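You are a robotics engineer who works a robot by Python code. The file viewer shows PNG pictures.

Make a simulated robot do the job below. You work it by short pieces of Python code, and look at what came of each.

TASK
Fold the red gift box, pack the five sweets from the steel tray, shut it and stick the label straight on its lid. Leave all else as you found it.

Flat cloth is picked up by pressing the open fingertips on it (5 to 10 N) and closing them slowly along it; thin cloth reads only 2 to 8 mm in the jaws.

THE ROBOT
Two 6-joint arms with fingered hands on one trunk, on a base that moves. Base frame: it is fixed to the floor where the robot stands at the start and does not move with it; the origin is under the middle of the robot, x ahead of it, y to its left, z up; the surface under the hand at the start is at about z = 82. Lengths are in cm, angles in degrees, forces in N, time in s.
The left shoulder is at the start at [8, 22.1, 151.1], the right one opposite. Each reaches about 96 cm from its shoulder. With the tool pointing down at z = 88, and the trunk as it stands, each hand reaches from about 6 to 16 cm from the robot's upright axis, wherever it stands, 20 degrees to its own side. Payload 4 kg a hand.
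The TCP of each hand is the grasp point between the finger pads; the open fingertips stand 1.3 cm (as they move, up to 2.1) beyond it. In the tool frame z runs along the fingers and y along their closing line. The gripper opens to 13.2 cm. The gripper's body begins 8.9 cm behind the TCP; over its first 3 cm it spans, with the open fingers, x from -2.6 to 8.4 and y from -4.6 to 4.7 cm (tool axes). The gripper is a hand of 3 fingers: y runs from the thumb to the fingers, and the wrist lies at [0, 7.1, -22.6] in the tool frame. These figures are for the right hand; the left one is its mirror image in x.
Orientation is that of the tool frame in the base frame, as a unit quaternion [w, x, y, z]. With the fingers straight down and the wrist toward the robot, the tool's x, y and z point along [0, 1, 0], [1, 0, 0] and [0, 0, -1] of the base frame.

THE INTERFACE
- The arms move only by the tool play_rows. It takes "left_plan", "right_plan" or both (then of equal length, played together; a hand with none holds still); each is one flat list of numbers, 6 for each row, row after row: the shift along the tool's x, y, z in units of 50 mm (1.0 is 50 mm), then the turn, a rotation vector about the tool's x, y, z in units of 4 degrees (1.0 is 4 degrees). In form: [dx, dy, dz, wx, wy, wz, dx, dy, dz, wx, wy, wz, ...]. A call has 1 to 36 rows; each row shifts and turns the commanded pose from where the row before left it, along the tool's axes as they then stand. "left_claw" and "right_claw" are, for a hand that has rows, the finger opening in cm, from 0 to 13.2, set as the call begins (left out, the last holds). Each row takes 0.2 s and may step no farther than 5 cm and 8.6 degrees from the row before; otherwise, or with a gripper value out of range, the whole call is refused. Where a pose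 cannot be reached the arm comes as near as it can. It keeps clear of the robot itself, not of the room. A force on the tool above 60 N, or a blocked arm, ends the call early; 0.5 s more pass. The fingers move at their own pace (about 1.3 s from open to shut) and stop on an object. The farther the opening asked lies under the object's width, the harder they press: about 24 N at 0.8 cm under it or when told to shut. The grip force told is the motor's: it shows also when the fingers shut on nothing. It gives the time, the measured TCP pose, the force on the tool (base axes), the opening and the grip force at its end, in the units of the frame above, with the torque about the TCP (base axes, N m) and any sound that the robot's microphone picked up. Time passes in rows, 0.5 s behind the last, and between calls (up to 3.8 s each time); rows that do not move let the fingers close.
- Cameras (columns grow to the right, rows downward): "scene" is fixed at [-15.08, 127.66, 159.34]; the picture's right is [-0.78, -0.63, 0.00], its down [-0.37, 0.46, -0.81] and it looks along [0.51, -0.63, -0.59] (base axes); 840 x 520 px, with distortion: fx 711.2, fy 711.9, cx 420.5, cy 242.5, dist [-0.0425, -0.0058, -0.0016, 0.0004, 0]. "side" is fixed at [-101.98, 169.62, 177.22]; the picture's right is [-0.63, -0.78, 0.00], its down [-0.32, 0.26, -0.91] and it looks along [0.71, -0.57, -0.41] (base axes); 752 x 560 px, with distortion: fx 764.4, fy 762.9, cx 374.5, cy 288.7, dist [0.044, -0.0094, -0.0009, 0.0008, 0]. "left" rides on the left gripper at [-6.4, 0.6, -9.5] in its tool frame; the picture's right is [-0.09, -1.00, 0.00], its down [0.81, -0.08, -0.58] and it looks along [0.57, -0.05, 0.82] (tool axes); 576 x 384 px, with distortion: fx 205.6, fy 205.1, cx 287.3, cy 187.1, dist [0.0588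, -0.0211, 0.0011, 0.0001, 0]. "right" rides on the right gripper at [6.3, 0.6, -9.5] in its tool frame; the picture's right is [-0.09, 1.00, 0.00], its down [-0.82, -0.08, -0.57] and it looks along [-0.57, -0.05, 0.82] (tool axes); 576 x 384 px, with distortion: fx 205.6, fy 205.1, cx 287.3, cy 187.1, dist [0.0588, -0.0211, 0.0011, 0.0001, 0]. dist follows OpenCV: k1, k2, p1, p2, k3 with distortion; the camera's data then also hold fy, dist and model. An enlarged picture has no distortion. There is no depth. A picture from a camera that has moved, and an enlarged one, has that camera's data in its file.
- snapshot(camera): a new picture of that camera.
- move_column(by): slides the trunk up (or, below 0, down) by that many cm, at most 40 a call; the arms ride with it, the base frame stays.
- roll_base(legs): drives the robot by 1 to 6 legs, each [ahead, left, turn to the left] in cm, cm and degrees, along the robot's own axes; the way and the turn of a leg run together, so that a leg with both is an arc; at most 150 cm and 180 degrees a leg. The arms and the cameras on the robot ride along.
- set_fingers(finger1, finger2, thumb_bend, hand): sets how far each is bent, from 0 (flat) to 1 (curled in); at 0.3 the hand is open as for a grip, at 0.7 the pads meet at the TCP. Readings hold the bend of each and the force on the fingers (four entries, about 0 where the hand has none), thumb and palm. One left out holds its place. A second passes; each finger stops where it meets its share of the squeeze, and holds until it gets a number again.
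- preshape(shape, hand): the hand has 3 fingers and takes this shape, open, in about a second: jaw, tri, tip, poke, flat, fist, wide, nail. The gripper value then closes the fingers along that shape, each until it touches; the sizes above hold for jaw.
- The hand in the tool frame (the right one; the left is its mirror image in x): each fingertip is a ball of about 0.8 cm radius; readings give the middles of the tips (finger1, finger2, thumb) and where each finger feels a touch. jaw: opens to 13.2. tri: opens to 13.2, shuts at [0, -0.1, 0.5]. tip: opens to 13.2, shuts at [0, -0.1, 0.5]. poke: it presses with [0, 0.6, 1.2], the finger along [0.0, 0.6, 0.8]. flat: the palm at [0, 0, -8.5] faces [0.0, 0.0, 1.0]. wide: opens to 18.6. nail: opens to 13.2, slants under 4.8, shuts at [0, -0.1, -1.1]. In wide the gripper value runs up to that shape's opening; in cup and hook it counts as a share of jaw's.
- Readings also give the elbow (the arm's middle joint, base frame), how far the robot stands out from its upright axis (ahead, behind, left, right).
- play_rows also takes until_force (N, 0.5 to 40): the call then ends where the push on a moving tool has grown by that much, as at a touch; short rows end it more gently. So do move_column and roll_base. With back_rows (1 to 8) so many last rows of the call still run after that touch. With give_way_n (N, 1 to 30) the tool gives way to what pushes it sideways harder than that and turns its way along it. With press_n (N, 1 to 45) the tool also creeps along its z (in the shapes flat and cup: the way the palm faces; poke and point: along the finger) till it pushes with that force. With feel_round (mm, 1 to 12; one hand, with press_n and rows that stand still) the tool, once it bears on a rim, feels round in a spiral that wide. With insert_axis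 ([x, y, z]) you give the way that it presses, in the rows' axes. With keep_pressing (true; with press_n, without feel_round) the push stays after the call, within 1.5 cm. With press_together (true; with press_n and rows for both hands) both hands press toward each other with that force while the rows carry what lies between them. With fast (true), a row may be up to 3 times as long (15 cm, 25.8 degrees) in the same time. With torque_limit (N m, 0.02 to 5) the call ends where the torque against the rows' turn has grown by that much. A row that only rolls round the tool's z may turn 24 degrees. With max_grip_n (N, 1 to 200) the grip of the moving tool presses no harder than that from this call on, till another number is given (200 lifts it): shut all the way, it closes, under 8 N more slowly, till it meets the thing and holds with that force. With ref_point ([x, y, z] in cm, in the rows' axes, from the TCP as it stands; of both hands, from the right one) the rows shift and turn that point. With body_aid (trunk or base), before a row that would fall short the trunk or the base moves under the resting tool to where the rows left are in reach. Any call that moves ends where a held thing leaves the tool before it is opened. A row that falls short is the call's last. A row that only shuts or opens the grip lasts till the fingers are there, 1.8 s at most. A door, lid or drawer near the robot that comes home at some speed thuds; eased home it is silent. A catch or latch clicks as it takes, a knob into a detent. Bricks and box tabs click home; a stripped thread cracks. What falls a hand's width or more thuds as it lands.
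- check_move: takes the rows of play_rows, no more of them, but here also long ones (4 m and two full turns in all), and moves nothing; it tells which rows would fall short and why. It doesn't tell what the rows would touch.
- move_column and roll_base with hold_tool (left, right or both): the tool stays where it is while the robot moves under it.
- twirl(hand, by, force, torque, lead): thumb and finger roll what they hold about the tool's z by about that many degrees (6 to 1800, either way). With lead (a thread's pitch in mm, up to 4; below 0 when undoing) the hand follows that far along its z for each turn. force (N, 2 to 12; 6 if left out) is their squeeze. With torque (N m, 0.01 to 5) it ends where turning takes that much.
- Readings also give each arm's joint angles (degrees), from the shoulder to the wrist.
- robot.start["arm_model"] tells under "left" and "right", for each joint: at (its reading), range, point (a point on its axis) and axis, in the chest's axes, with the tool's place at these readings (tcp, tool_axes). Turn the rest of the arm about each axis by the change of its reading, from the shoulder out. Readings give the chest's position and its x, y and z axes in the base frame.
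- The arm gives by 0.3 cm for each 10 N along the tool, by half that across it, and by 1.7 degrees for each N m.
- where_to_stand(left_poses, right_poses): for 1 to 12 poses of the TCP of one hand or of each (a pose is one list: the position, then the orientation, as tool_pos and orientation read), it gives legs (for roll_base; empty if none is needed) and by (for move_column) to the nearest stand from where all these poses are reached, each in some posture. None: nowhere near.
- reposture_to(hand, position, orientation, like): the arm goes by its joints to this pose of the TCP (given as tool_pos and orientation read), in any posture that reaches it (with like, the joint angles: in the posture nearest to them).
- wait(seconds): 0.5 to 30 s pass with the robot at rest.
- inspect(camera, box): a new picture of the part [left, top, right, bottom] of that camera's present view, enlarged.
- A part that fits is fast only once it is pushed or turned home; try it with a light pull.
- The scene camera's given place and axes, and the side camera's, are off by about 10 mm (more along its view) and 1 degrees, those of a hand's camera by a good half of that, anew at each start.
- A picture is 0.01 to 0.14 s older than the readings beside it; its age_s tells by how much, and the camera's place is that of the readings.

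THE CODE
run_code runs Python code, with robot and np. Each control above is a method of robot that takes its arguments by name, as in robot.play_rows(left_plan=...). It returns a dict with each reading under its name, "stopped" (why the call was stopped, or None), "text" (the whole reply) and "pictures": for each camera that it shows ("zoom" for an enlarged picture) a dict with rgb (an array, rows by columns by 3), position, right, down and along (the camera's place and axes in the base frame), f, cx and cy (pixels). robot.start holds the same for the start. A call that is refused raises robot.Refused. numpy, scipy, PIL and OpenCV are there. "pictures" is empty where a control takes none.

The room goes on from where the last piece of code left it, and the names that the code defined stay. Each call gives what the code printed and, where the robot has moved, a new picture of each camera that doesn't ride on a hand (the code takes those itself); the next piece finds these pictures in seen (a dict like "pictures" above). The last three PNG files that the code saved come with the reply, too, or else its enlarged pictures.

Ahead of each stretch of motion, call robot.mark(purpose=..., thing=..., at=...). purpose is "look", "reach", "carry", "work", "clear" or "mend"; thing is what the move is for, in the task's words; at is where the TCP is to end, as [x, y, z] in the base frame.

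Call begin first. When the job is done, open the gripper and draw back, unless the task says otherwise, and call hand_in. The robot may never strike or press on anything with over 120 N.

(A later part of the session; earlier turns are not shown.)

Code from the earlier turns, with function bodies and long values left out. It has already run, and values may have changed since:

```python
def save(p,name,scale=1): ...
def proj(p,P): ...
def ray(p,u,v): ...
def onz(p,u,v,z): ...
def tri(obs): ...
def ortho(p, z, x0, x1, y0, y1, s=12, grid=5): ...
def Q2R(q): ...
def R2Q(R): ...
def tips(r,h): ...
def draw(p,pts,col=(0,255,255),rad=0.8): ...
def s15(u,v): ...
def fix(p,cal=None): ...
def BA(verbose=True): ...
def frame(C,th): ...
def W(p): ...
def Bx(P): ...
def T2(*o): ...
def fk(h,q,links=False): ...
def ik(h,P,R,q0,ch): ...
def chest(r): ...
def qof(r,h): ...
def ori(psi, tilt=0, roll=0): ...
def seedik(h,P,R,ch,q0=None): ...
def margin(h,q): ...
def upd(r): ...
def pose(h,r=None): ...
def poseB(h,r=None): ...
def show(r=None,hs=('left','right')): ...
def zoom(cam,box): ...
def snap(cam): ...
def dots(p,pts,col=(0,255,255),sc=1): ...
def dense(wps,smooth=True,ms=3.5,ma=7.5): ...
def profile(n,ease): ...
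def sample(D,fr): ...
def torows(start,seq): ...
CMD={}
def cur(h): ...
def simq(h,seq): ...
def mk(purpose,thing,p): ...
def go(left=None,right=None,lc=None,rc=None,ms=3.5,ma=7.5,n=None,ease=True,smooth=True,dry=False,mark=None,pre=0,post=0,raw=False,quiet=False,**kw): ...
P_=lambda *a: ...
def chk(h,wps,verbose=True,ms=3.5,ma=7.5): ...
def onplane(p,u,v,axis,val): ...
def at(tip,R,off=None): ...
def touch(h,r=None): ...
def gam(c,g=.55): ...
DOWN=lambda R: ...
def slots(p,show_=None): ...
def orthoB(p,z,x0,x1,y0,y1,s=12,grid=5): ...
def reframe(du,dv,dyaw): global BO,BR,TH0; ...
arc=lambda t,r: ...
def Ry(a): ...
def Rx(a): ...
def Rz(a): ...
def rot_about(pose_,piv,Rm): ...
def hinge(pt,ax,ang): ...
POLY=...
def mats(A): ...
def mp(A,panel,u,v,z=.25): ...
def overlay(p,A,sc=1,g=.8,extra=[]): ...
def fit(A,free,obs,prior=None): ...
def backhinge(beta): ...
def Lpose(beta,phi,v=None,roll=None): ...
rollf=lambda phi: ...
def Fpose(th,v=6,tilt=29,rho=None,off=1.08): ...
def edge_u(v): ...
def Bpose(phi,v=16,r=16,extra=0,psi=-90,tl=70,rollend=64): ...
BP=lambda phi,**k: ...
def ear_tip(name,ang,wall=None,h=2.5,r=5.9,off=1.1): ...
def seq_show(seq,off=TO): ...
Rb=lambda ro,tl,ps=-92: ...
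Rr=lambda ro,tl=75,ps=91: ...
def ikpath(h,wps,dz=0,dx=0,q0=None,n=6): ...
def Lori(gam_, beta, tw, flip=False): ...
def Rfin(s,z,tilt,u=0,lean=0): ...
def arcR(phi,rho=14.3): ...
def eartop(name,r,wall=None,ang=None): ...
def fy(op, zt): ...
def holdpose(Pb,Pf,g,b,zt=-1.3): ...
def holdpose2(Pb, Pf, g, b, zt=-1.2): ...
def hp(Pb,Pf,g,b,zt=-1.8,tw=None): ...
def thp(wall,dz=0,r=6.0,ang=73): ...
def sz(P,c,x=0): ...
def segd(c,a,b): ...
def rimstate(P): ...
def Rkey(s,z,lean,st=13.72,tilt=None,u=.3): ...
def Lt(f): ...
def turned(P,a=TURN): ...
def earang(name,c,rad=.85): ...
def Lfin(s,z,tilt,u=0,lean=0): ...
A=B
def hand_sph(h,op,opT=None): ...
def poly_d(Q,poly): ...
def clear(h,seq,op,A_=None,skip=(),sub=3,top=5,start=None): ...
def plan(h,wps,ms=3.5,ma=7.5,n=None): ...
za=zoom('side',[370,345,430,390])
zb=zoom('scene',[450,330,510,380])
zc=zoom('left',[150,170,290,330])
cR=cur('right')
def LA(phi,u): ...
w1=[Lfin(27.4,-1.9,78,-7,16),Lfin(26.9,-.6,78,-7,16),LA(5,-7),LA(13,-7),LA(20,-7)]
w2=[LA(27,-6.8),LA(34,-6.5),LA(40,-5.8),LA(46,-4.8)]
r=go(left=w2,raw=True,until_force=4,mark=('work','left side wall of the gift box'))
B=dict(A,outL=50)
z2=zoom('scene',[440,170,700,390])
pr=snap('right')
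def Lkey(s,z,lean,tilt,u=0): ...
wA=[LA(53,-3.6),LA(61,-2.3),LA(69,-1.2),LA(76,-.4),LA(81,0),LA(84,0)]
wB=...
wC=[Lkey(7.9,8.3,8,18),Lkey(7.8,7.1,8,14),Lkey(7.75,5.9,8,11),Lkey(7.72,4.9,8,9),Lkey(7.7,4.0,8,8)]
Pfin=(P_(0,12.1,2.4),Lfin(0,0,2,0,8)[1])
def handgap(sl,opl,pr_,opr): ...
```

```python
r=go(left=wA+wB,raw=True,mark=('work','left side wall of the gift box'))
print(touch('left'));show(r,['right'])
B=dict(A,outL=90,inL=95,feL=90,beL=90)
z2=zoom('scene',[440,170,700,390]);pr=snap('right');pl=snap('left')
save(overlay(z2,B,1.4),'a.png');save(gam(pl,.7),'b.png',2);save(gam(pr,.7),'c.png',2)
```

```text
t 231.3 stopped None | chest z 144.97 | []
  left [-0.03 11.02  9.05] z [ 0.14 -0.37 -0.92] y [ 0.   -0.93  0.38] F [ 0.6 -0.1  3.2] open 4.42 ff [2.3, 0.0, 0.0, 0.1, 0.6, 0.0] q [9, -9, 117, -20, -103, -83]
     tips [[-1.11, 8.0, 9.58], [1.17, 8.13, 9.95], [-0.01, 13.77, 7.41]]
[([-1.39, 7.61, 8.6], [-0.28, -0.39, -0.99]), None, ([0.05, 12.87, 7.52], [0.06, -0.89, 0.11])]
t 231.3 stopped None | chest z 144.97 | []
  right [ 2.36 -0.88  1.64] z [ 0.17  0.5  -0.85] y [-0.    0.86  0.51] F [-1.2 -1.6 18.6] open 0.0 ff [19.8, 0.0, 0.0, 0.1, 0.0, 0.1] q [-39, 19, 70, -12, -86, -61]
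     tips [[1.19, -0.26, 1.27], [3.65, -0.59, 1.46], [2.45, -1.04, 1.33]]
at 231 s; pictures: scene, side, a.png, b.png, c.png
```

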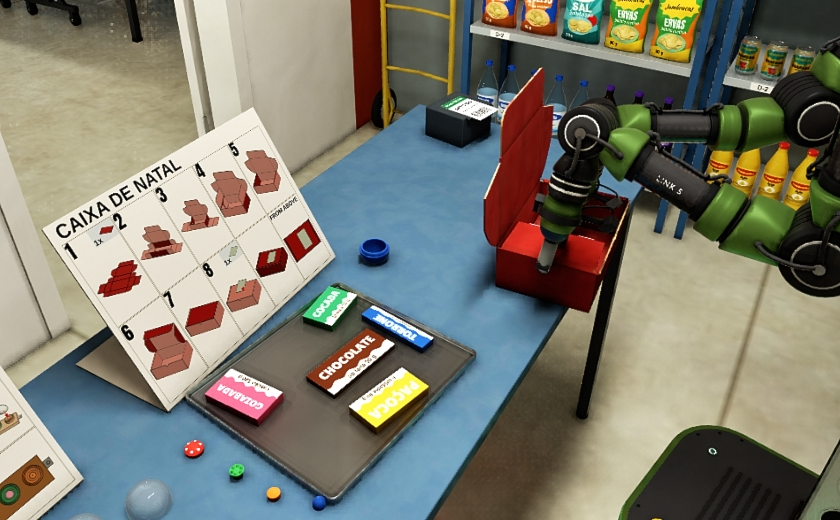

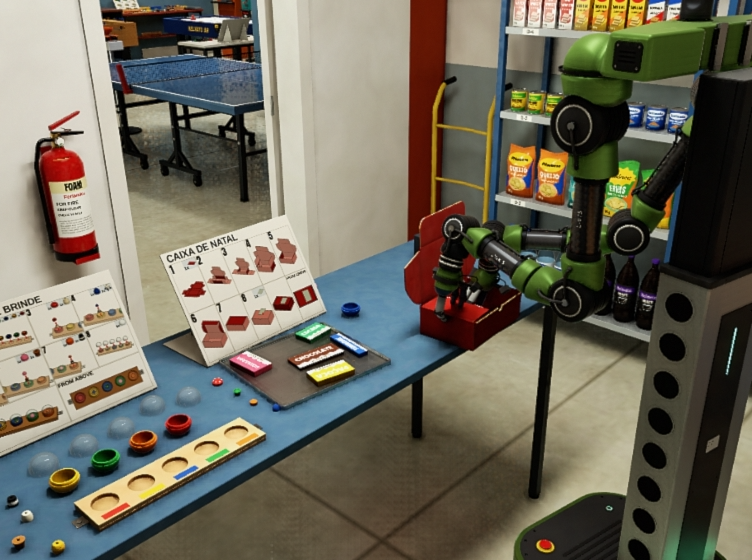

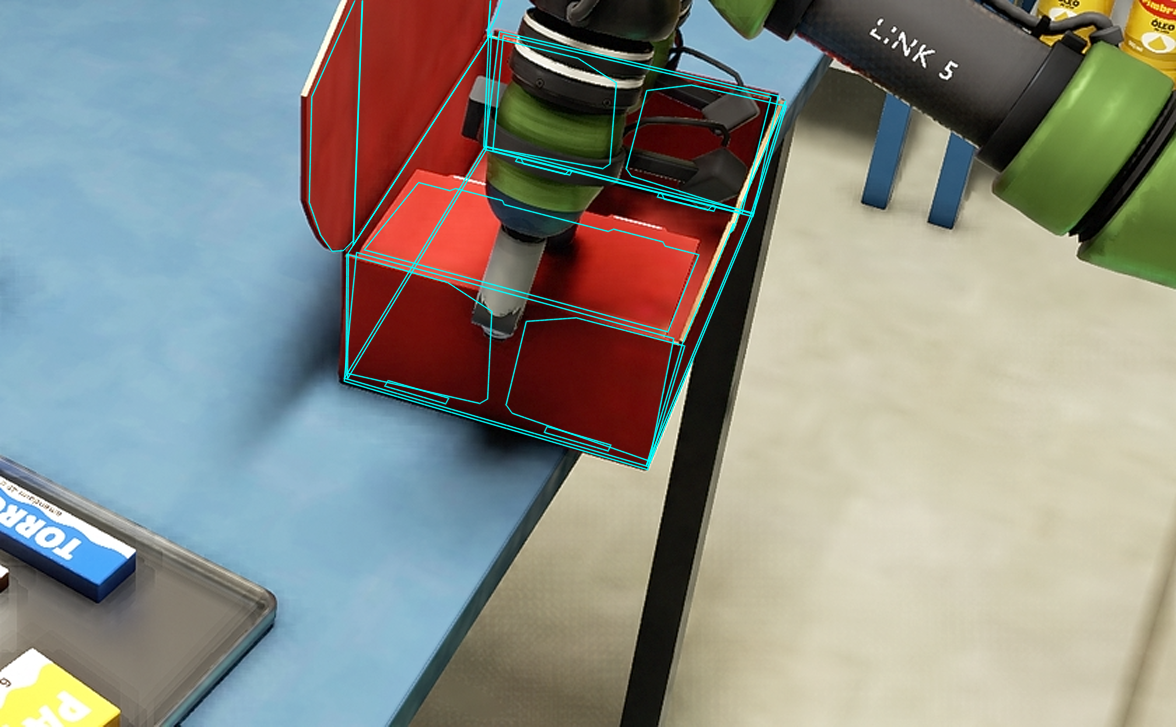

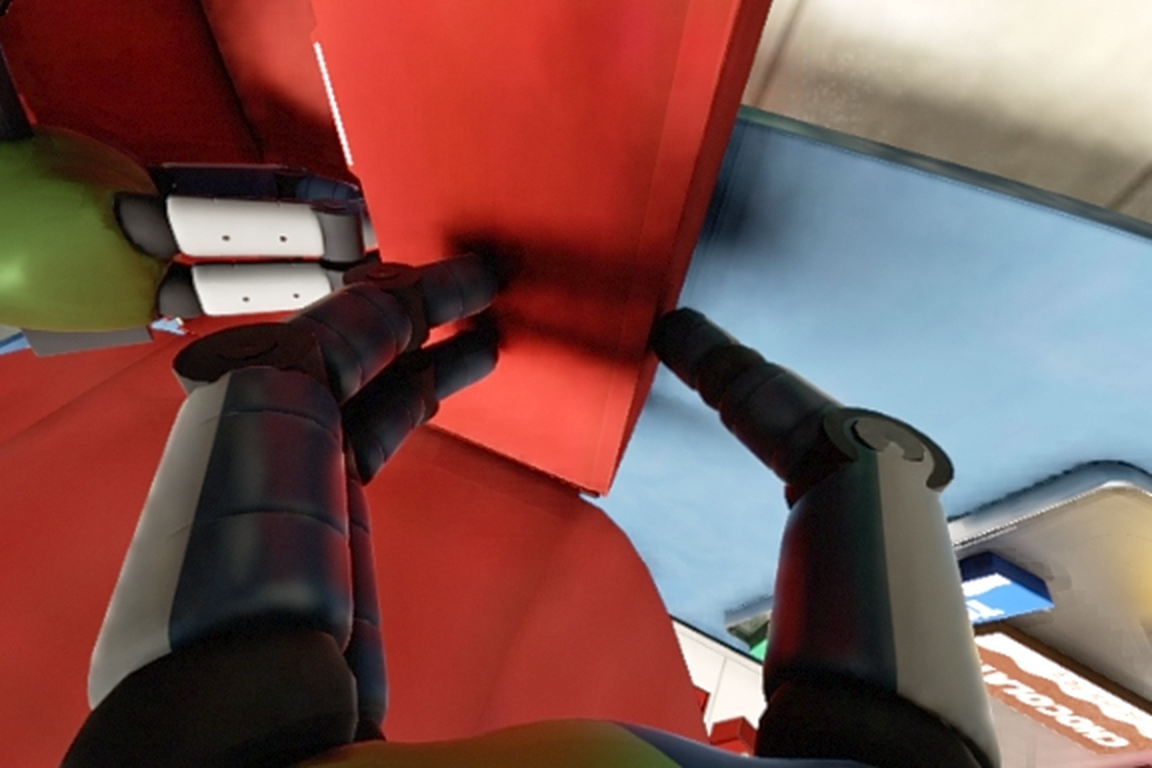

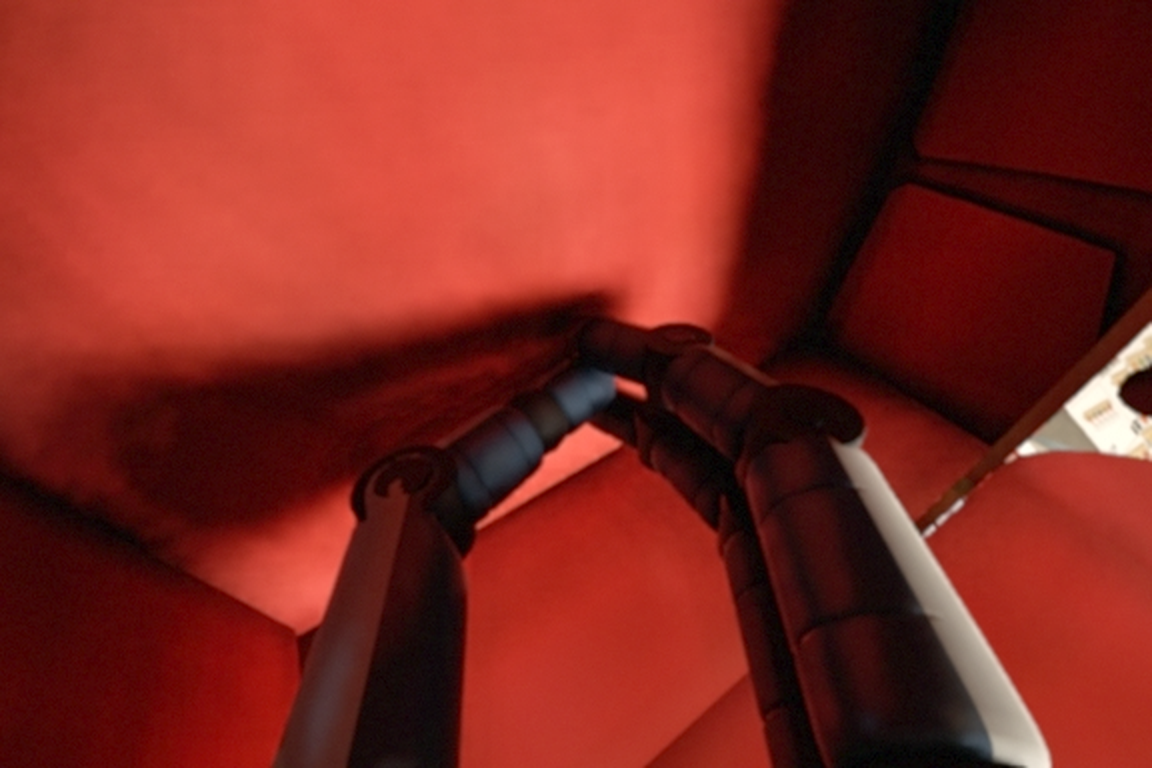

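```python
wC=[Lkey(7.9,8.3,8,18),Lkey(7.8,7.1,8,15),Lkey(7.75,5.9,8,13),Lkey(7.72,4.8,8,12),Lkey(7.72,3.9,8,11),Lkey(7.75,3.45,8,11)]
r=go(left=wC,raw=True,mark=('work','left inner wall of the gift box'))
print(touch('left'))
assert r['stopped'] is None and max(r['left_finger forces'])<8 and r['left_finger forces'][0]+r['left_finger forces'][1]>.4
Rq=Lfin(0,0,10,0,8)[1]
w=[(P_(0,s,z),Rq) for s,z in[(11.1,2.7),(11.4,2.35),(11.5,2.3),(11.5,2.3),(11.5,2.3)]]
r=go(left=w,raw=True,lc=0,mark=('work','left inner wall of the gift box'))
print(touch('left'),r['left_bend']);show(r,['right'])
pr=snap('right');pl=snap('left');zr=zoom('right',[380,0,500,200])
save(gam(pl,.7),'b.png',2);save(gam(pr,.7),'c.png',2);save(gam(zr,.6),'a.png',2)
```

```text
t 233.3 stopped None | chest z 144.97 | []
  left [-0.07 10.78  3.71] z [ 0.14 -0.19 -0.97] y [ 0.01 -0.98  0.19] F [1.  0.4 2.2] open 4.44 ff [2.0, 0.0, 0.0, 0.1, 0.8, 0.0] q [1, -8, 107, -30, -100, -75]
     tips [[-1.13, 7.71, 3.65], [1.15, 7.78, 4.04], [-0.06, 13.79, 2.64]]
[([-1.11, 8.27, 3.23], [0.02, 0.56, -0.41]), None, ([-0.01, 12.96, 2.7], [0.05, -0.83, 0.06])]
t 234.4 stopped None | chest z 144.98 | []
  left [-1.000e-02  1.164e+01  2.620e+00] z [ 0.15 -0.17 -0.97] y [ 0.01 -0.98  0.17] F [1.9 5.7 1.9] open 3.14 ff [6.6, 7.9, 0.1, 0.0, 20.1, 0.1] q [1, -8, 105, -31, -98, -74]
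     tips [[-1.08, 9.79, 2.5], [1.21, 9.85, 2.84], [0.08, 13.65, 2.04]]
[([-1.09, 10.27, 2.25], [-0.01, 0.48, -0.25]), ([1.16, 10.36, 2.6], [-0.04, 0.51, -0.24]), ([0.01, 12.98, 2.25], [-0.07, -0.67, 0.21])] [0.65, 0.65, 0.6]
t 234.4 stopped None | chest z 144.98 | []
  right [ 2.36 -0.87  1.64] z [ 0.17  0.5  -0.85] y [-0.    0.86  0.51] F [-2.3 -3.  19.1] open 0.0 ff [19.6, 0.0, 0.0, 0.1, 0.1, 0.0] q [-39, 19, 70, -12, -86, -62]
     tips [[1.19, -0.25, 1.27], [3.65, -0.58, 1.46], [2.45, -1.03, 1.33]]
at 234 s; pictures: scene, side, b.png, c.png, a.png
```

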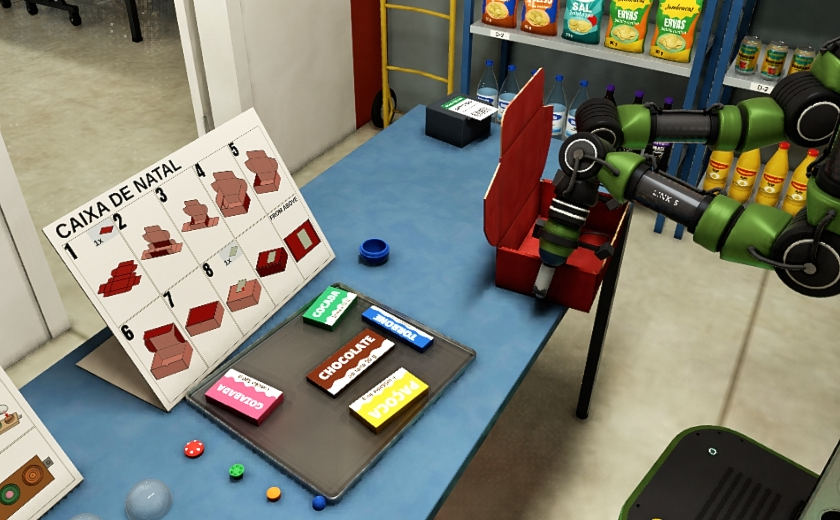

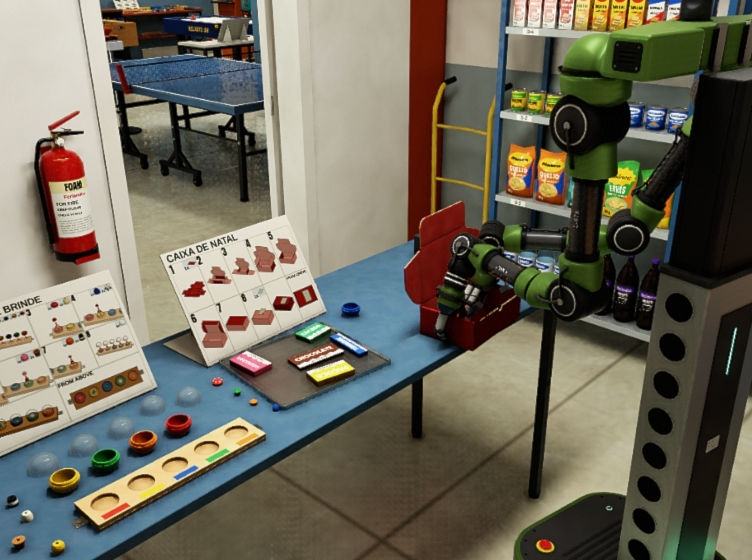

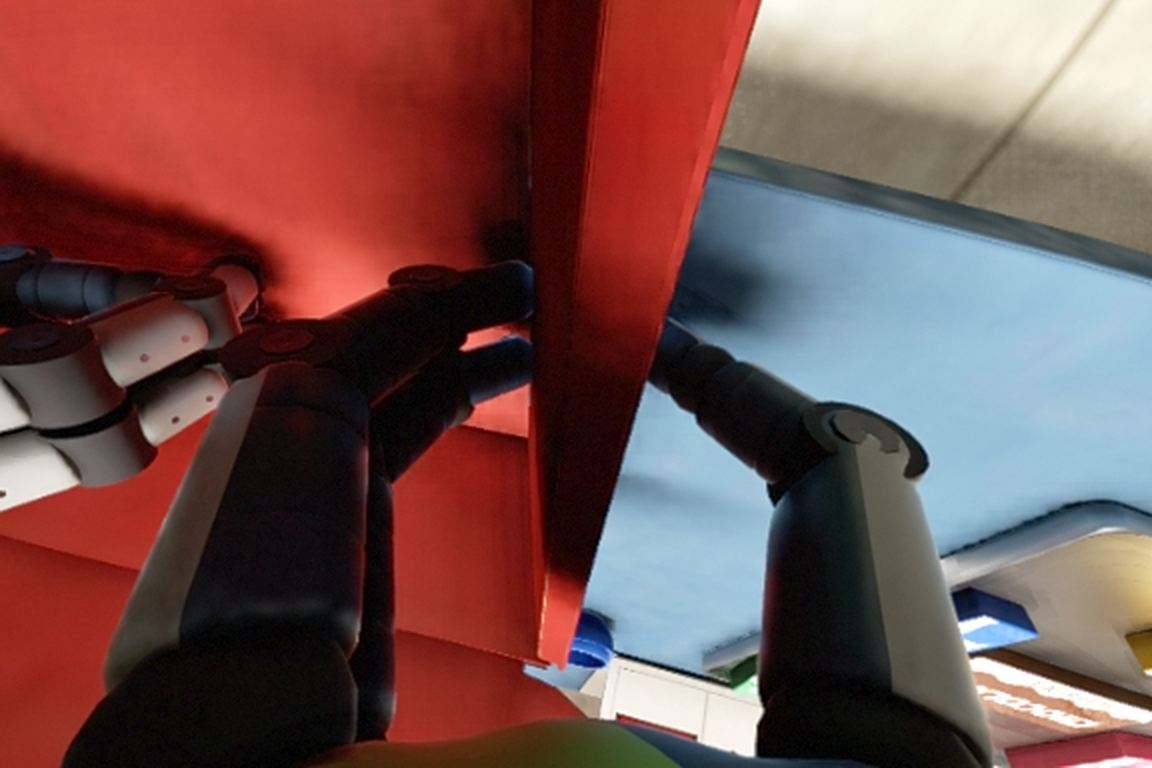

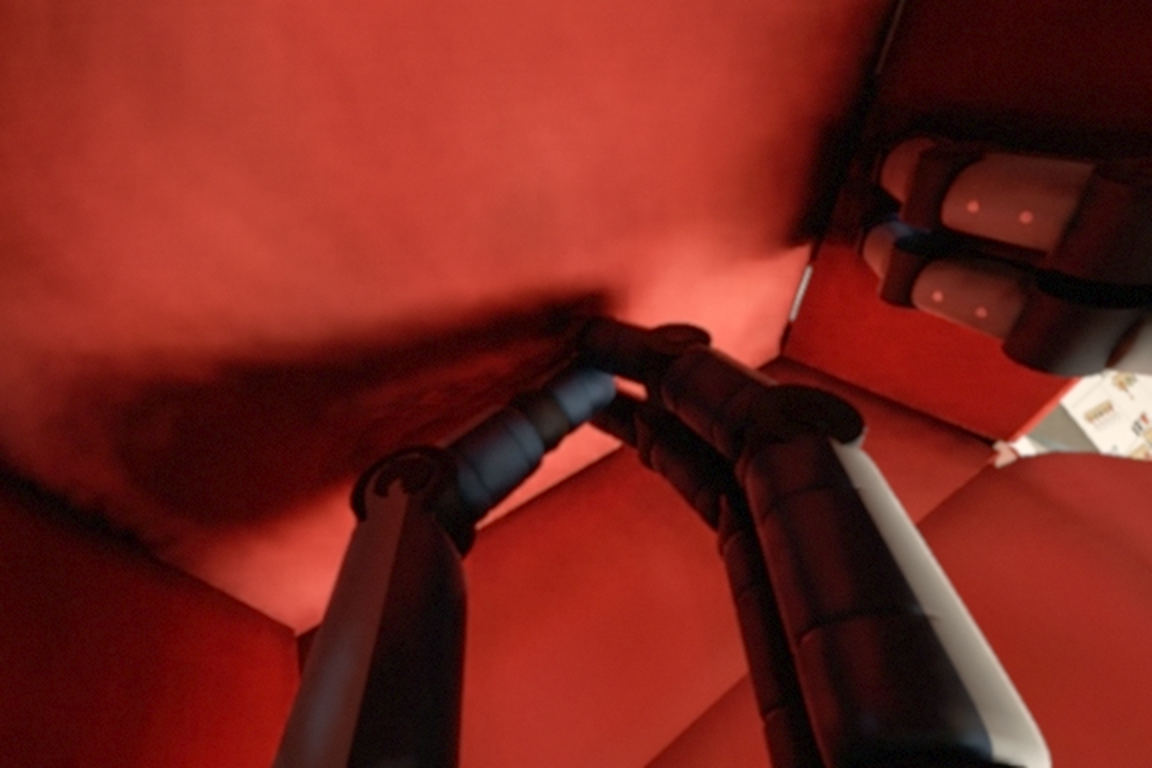

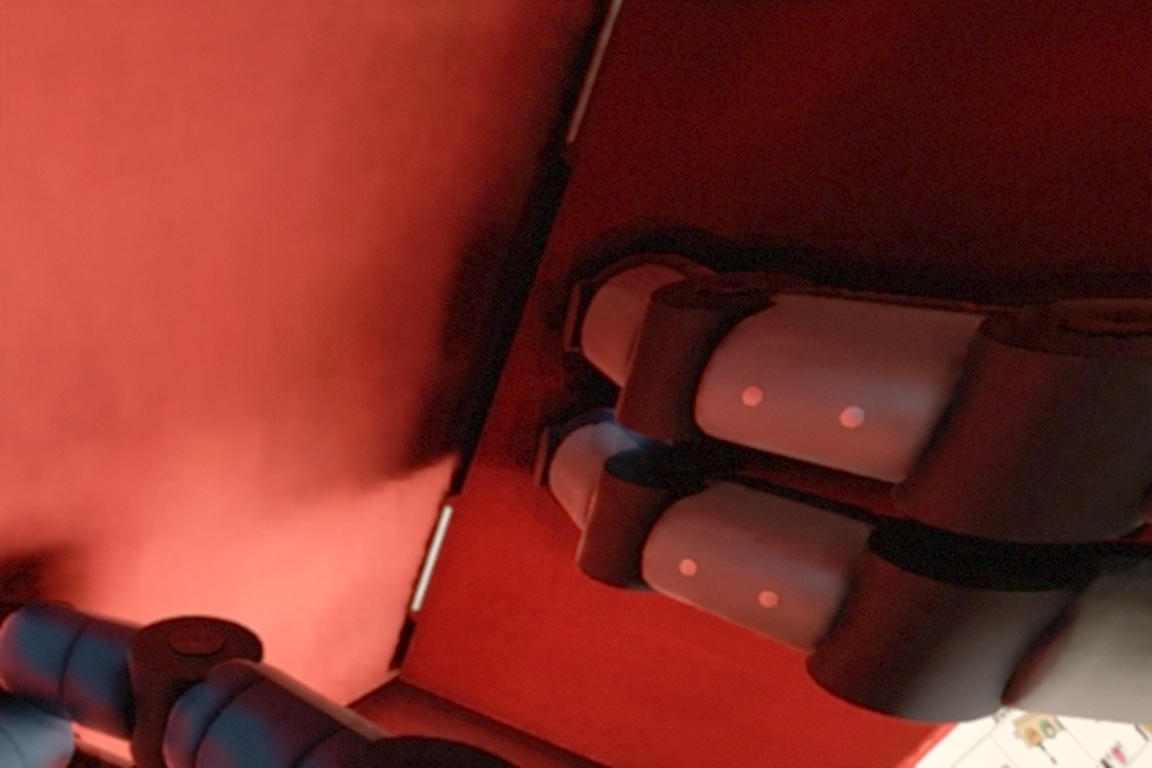

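```python
c=cur('left');pv=P_(0,13.0,2.2)
def stepL(ds,a,dz=0):
    p,R=rot_about(c,pv,Rx(-a));return (p+[0,ds,dz],R)
print((stepL(0,7)[1][:,1]).round(2),c[1][:,1].round(2))
w=[stepL(.25,3,.05),stepL(.5,6,.15),stepL(.7,7,.2),stepL(.7,7,.2),stepL(.7,7,.2)]
assert w[-1][1][2,1]>c[1][2,1]
r=go(left=w,raw=True,mark=('work','left inner wall of the gift box'))
print(touch('left'),r['left_bend']);show(r,['right'])
pl=snap('left');zr=zoom('right',[380,0,500,200])
save(gam(pl,.7),'b.png',2);save(gam(zr,.6),'a.png',2)
```

```text
[ 0.   -0.96  0.29] [ 0.   -0.98  0.17]
t 236.0 stopped None | chest z 144.98 | []
  left [ 0.15 12.37  2.67] z [ 0.14 -0.29 -0.95] y [ 0.   -0.96  0.29] F [-1.8  2.1 -0.5] open 1.82 ff [5.4, 7.8, 0.1, 0.0, 15.3, 0.0] q [8, -10, 107, -24, -94, -79]
     tips [[-0.98, 11.21, 2.5], [1.36, 11.23, 2.94], [0.13, 13.64, 2.1]]
[([-0.89, 11.68, 2.51], [0.09, 0.46, 0.01]), ([1.39, 11.73, 2.79], [0.03, 0.5, -0.15]), ([0.25, 13.01, 2.15], [0.12, -0.62, 0.05])] [0.69, 0.69, 0.65]
t 236.0 stopped None | chest z 144.98 | []
  right [ 2.39 -0.88  1.64] z [ 0.17  0.5  -0.85] y [-0.    0.86  0.51] F [-1.8 -0.9 20.1] open 0.0 ff [19.9, 0.1, 0.0, 0.0, 0.0, 0.0] q [-39, 19, 70, -12, -86, -62]
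     tips [[1.22, -0.26, 1.27], [3.68, -0.58, 1.46], [2.48, -1.04, 1.33]]
at 236 s; pictures: scene, side, b.png, a.png
```

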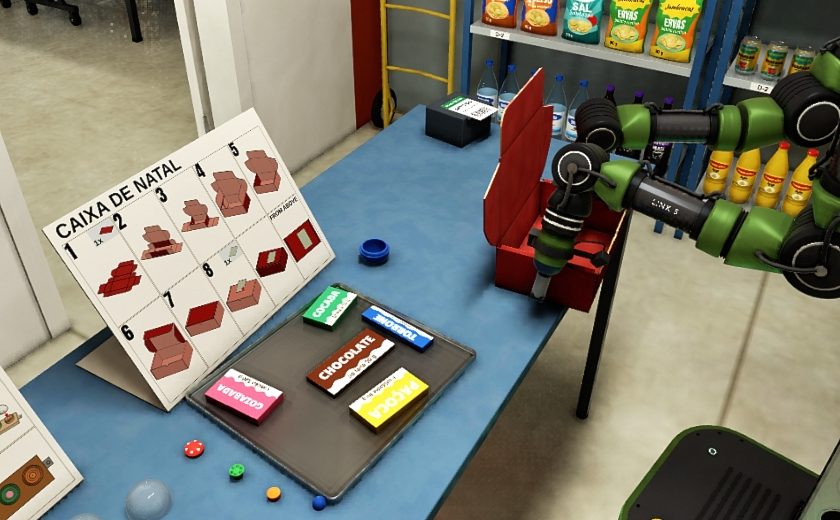

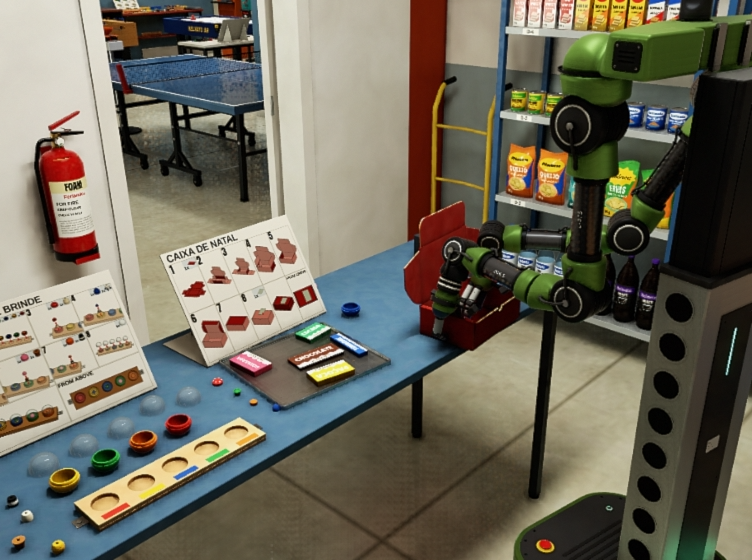

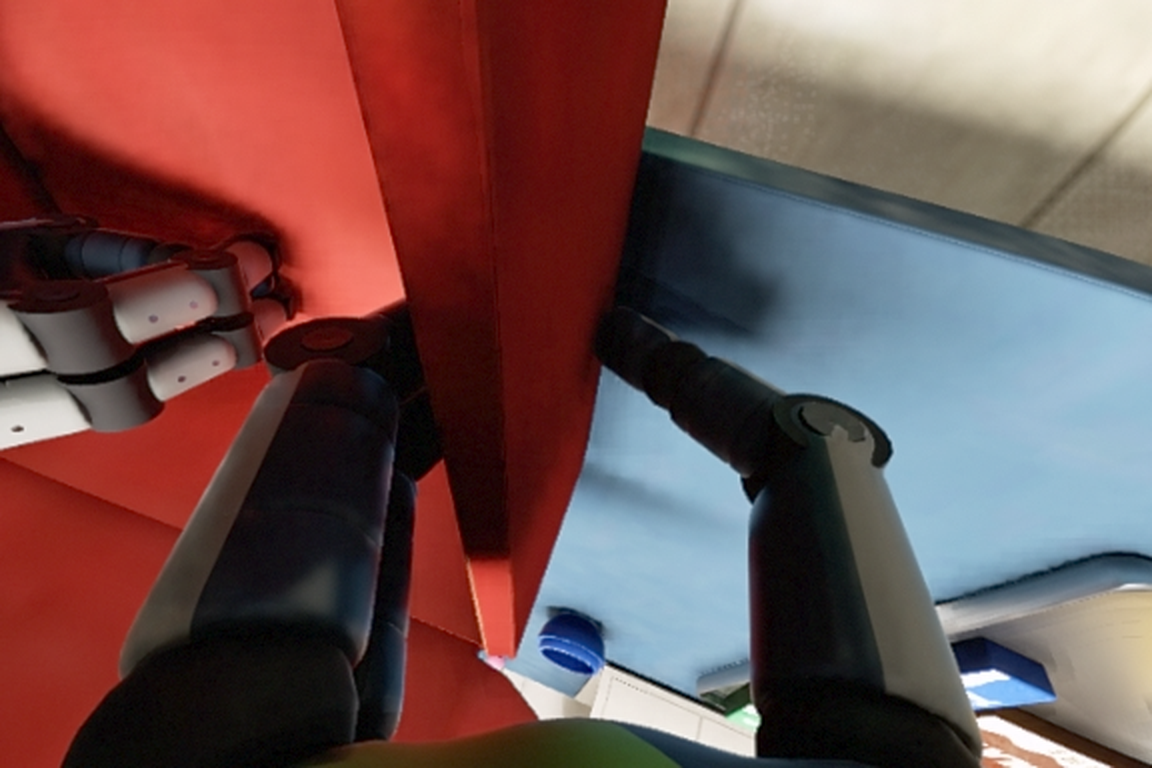

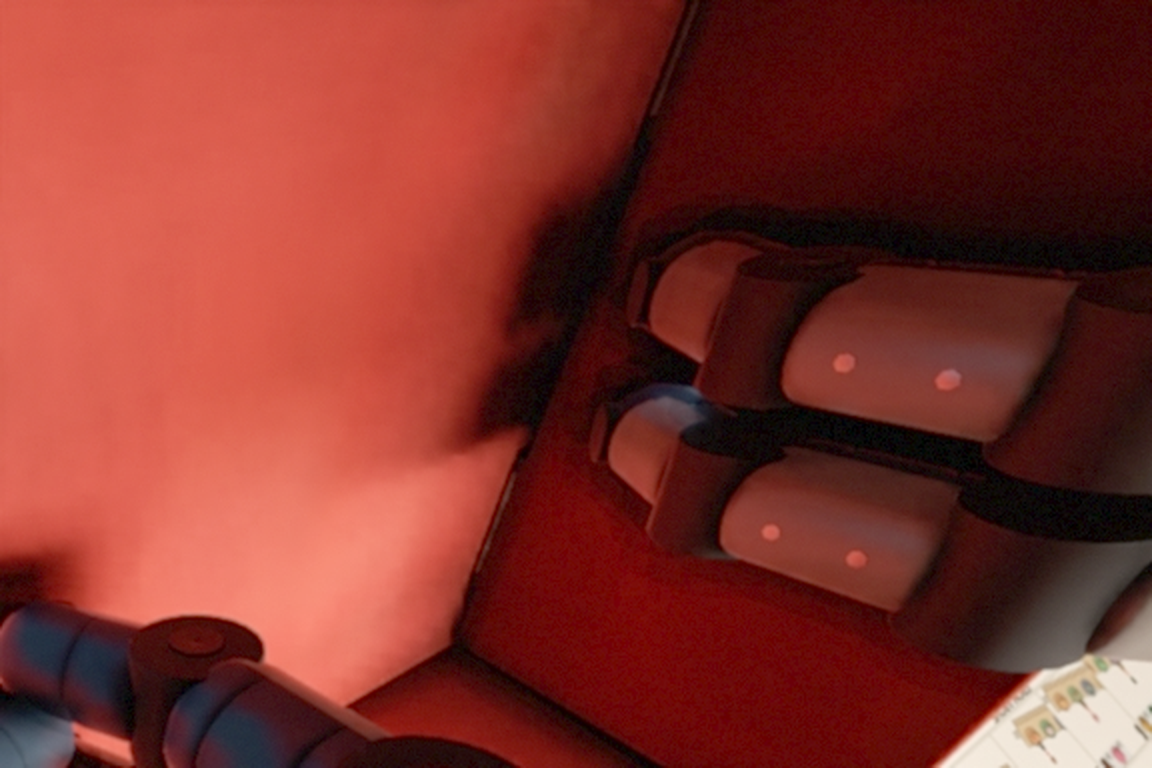

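```python
c=cur('left');pv=P_(0,13.0,2.2)
w=[stepL(.3,0,0),stepL(.55,0,0),stepL(.55,0,0),stepL(.5,-3,-.25),stepL(.45,-6,-.5),stepL(.4,-8,-.7),stepL(.4,-8,-.85)]
r=go(left=w,raw=True,mark=('work','left inner wall of the gift box'))
print(touch('left'),r['left_bend']);show(r,['right'])
pl=snap('left');zr=zoom('right',[380,0,500,200])
save(gam(pl,.7),'b.png',2);save(gam(zr,.6),'a.png',2)
```

```text
t 238.2 stopped None | chest z 145.1 | ['heard: click, click']
  left [ 0.13 12.7   2.46] z [ 0.15 -0.16 -0.98] y [ 0.   -0.99  0.16] F [-1.2 -0.3 13.2] open 1.47 ff [9.2, 12.0, 0.0, 0.1, 20.1, 0.0] q [3, -8, 105, -32, -97, -76]
     tips [[-1.02, 11.64, 2.21], [1.36, 11.72, 2.46], [0.13, 13.69, 2.19]]
[([-0.94, 12.18, 2.25], [0.08, 0.54, 0.04]), ([1.3, 12.17, 2.55], [-0.06, 0.45, 0.09]), ([0.19, 13.08, 2.21], [0.05, -0.6, 0.02])] [0.7, 0.7, 0.66]
t 238.2 stopped None | chest z 145.1 | ['heard: click, click']
  right [ 2.39 -0.89  1.64] z [ 0.18  0.5  -0.85] y [-0.    0.86  0.51] F [ 0.7 -0.6 18.4] open 0.0 ff [18.7, 0.0, 0.1, 0.0, 0.0, 0.1] q [-39, 19, 70, -12, -85, -61]
     tips [[1.23, -0.27, 1.26], [3.69, -0.6, 1.47], [2.49, -1.05, 1.33]]
at 238 s; pictures: scene, side, b.png, a.png
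```

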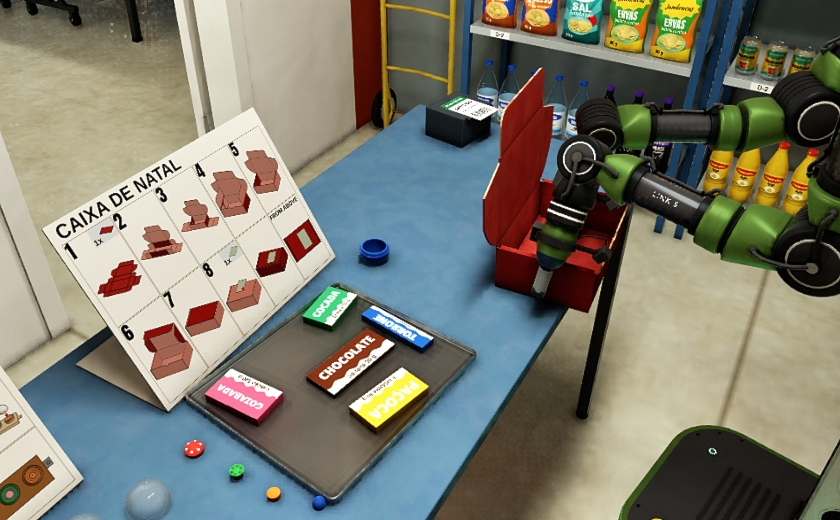

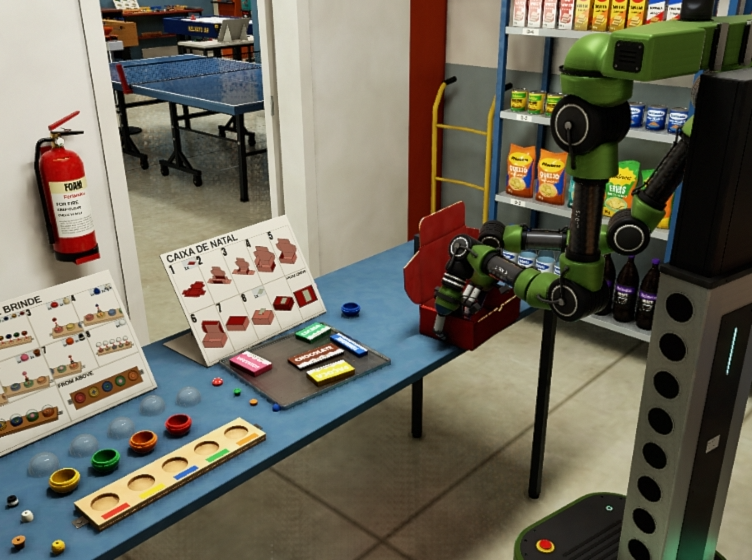

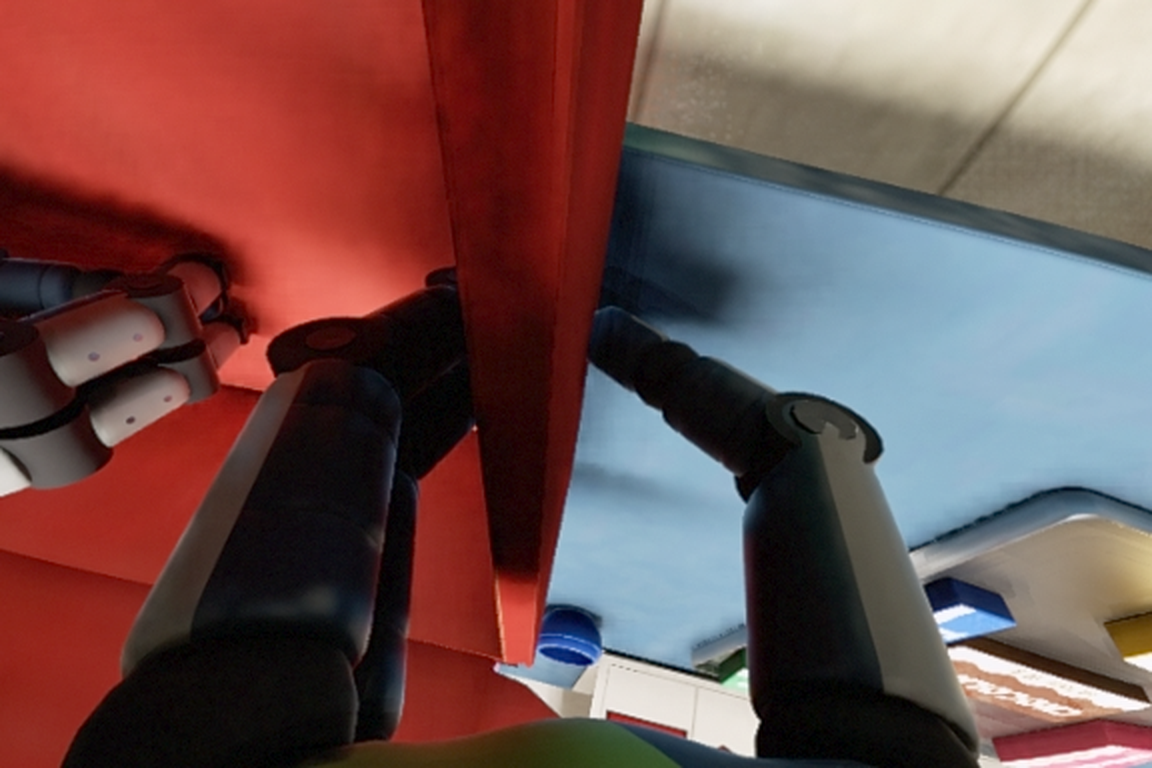

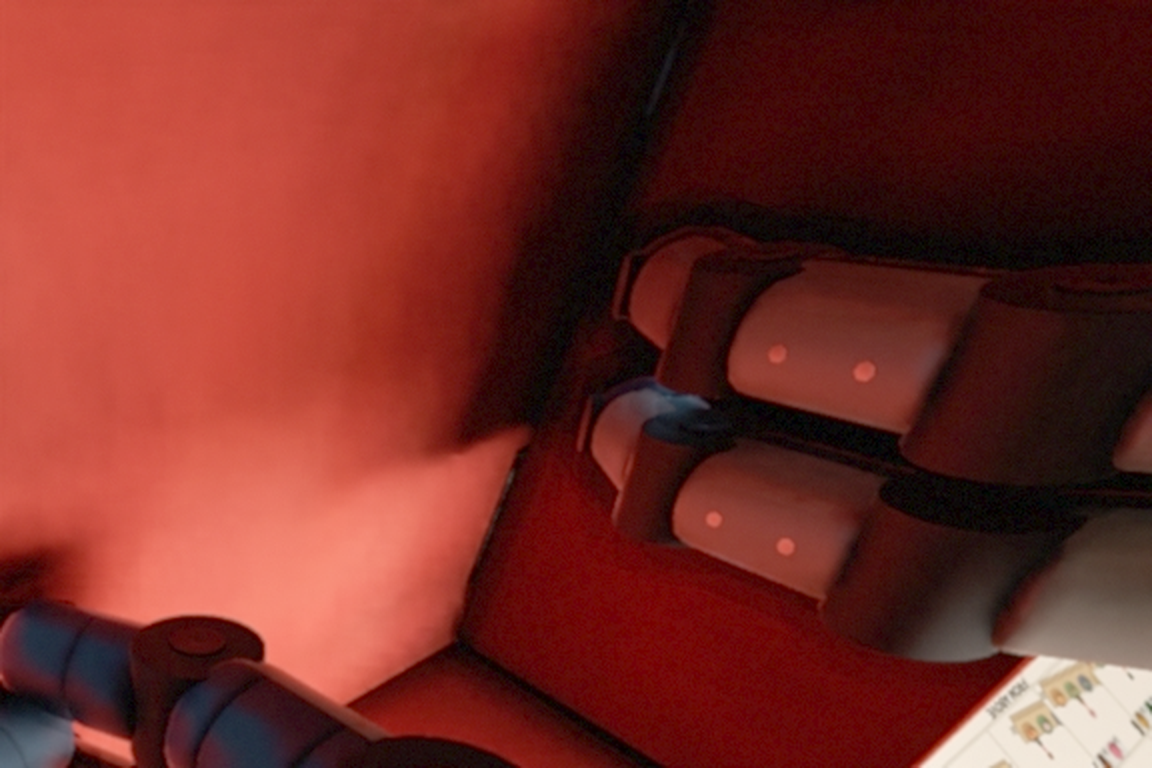

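```python
A.update(outL=90,inL=180,feL=90,beL=90)
print(list(CMD));cR=cur('right');cL=cur('left')
upL=(2.6-cL[0][2]) if 'left' in CMD else .7
RW=Rfin(0,0,38,0,12)[1]
wR=[(cR[0]+[0,0,4],cR[1]),(cR[0]+[0,-.5,12.5],cR[1]),(P_(2,-12,18),RW),(P_(3,-23,17),RW)]
sR=plan('right',wR,ms=3.6);n=len(sR)
fr=np.clip((np.arange(1,n+1)-5)/(n-5),0,1);fr=fr*fr*(3-2*fr)
sL=[(cL[0]+[8*f,0,upL*min(1,(i+1)/2)],cL[1]) for i,f in enumerate(fr)]
for i in range(n): 
    if i in(0,2,3,4,5,6,n-1): clear('right',[sR[i]],0,dict(A,u=8*fr[i]),top=2,start=sR[i-1] if i else cR)
print(n,min(handgap([a],1.4,b,0)[0] for a,b in zip(sL,sR)))
go(left=sL,right=sR,raw=True,dry=True);
```

```text
['left']
right 1 rows: [('base', (0.29, 'ttip', 1)), ('table', (0.54, 'ttip', 1))]
right 1 rows: [('inR', (3.65, 'tprox', 1)), ('back', (4.08, 'ftip', 1))]
right 1 rows: [('lid', (4.25, 'ftip', 1)), ('tuck', (4.85, 'body', 1))]
right 1 rows: [('lid', (4.43, 'ftip', 1)), ('tuck', (4.97, 'body', 1))]
right 1 rows: [('lid', (5.08, 'ftip', 1)), ('tuck', (5.75, 'body', 1))]
right 1 rows: [('lid', (6.41, 'ftip', 1)), ('dustR', (6.95, 'ftip', 1))]
right 1 rows: [('outR', (11.44, 'ftip', 1)), ('feR', (11.85, 'ftip', 1))]
12 (3.3, 'wrist', 'wrist')
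left 12 rows qmin [  3.  -8.  92. -32. -97. -78.   0.] qmax [  6.   4. 104. -32. -95. -76.   0.] maxstep 3.0
right 12 rows qmin [ -39.   15.   72.  -12. -108.  -90.    0.] qmax [-10.  20. 102.  -2. -88. -62.   0.] maxstep 6.0
every row is in reach
left fingertips at the last pose, as now bent (base frame): [[32.6, 41.6, 84.4], [35.0, 42.2, 84.7], [33.3, 43.9, 84.4]]
right fingertips at the last pose, as now bent (base frame): [[35.3, 7.6, 98.1], [37.7, 7.8, 98.2], [36.6, 7.1, 98.0]]
at 238 s; pictures: scene, side
```

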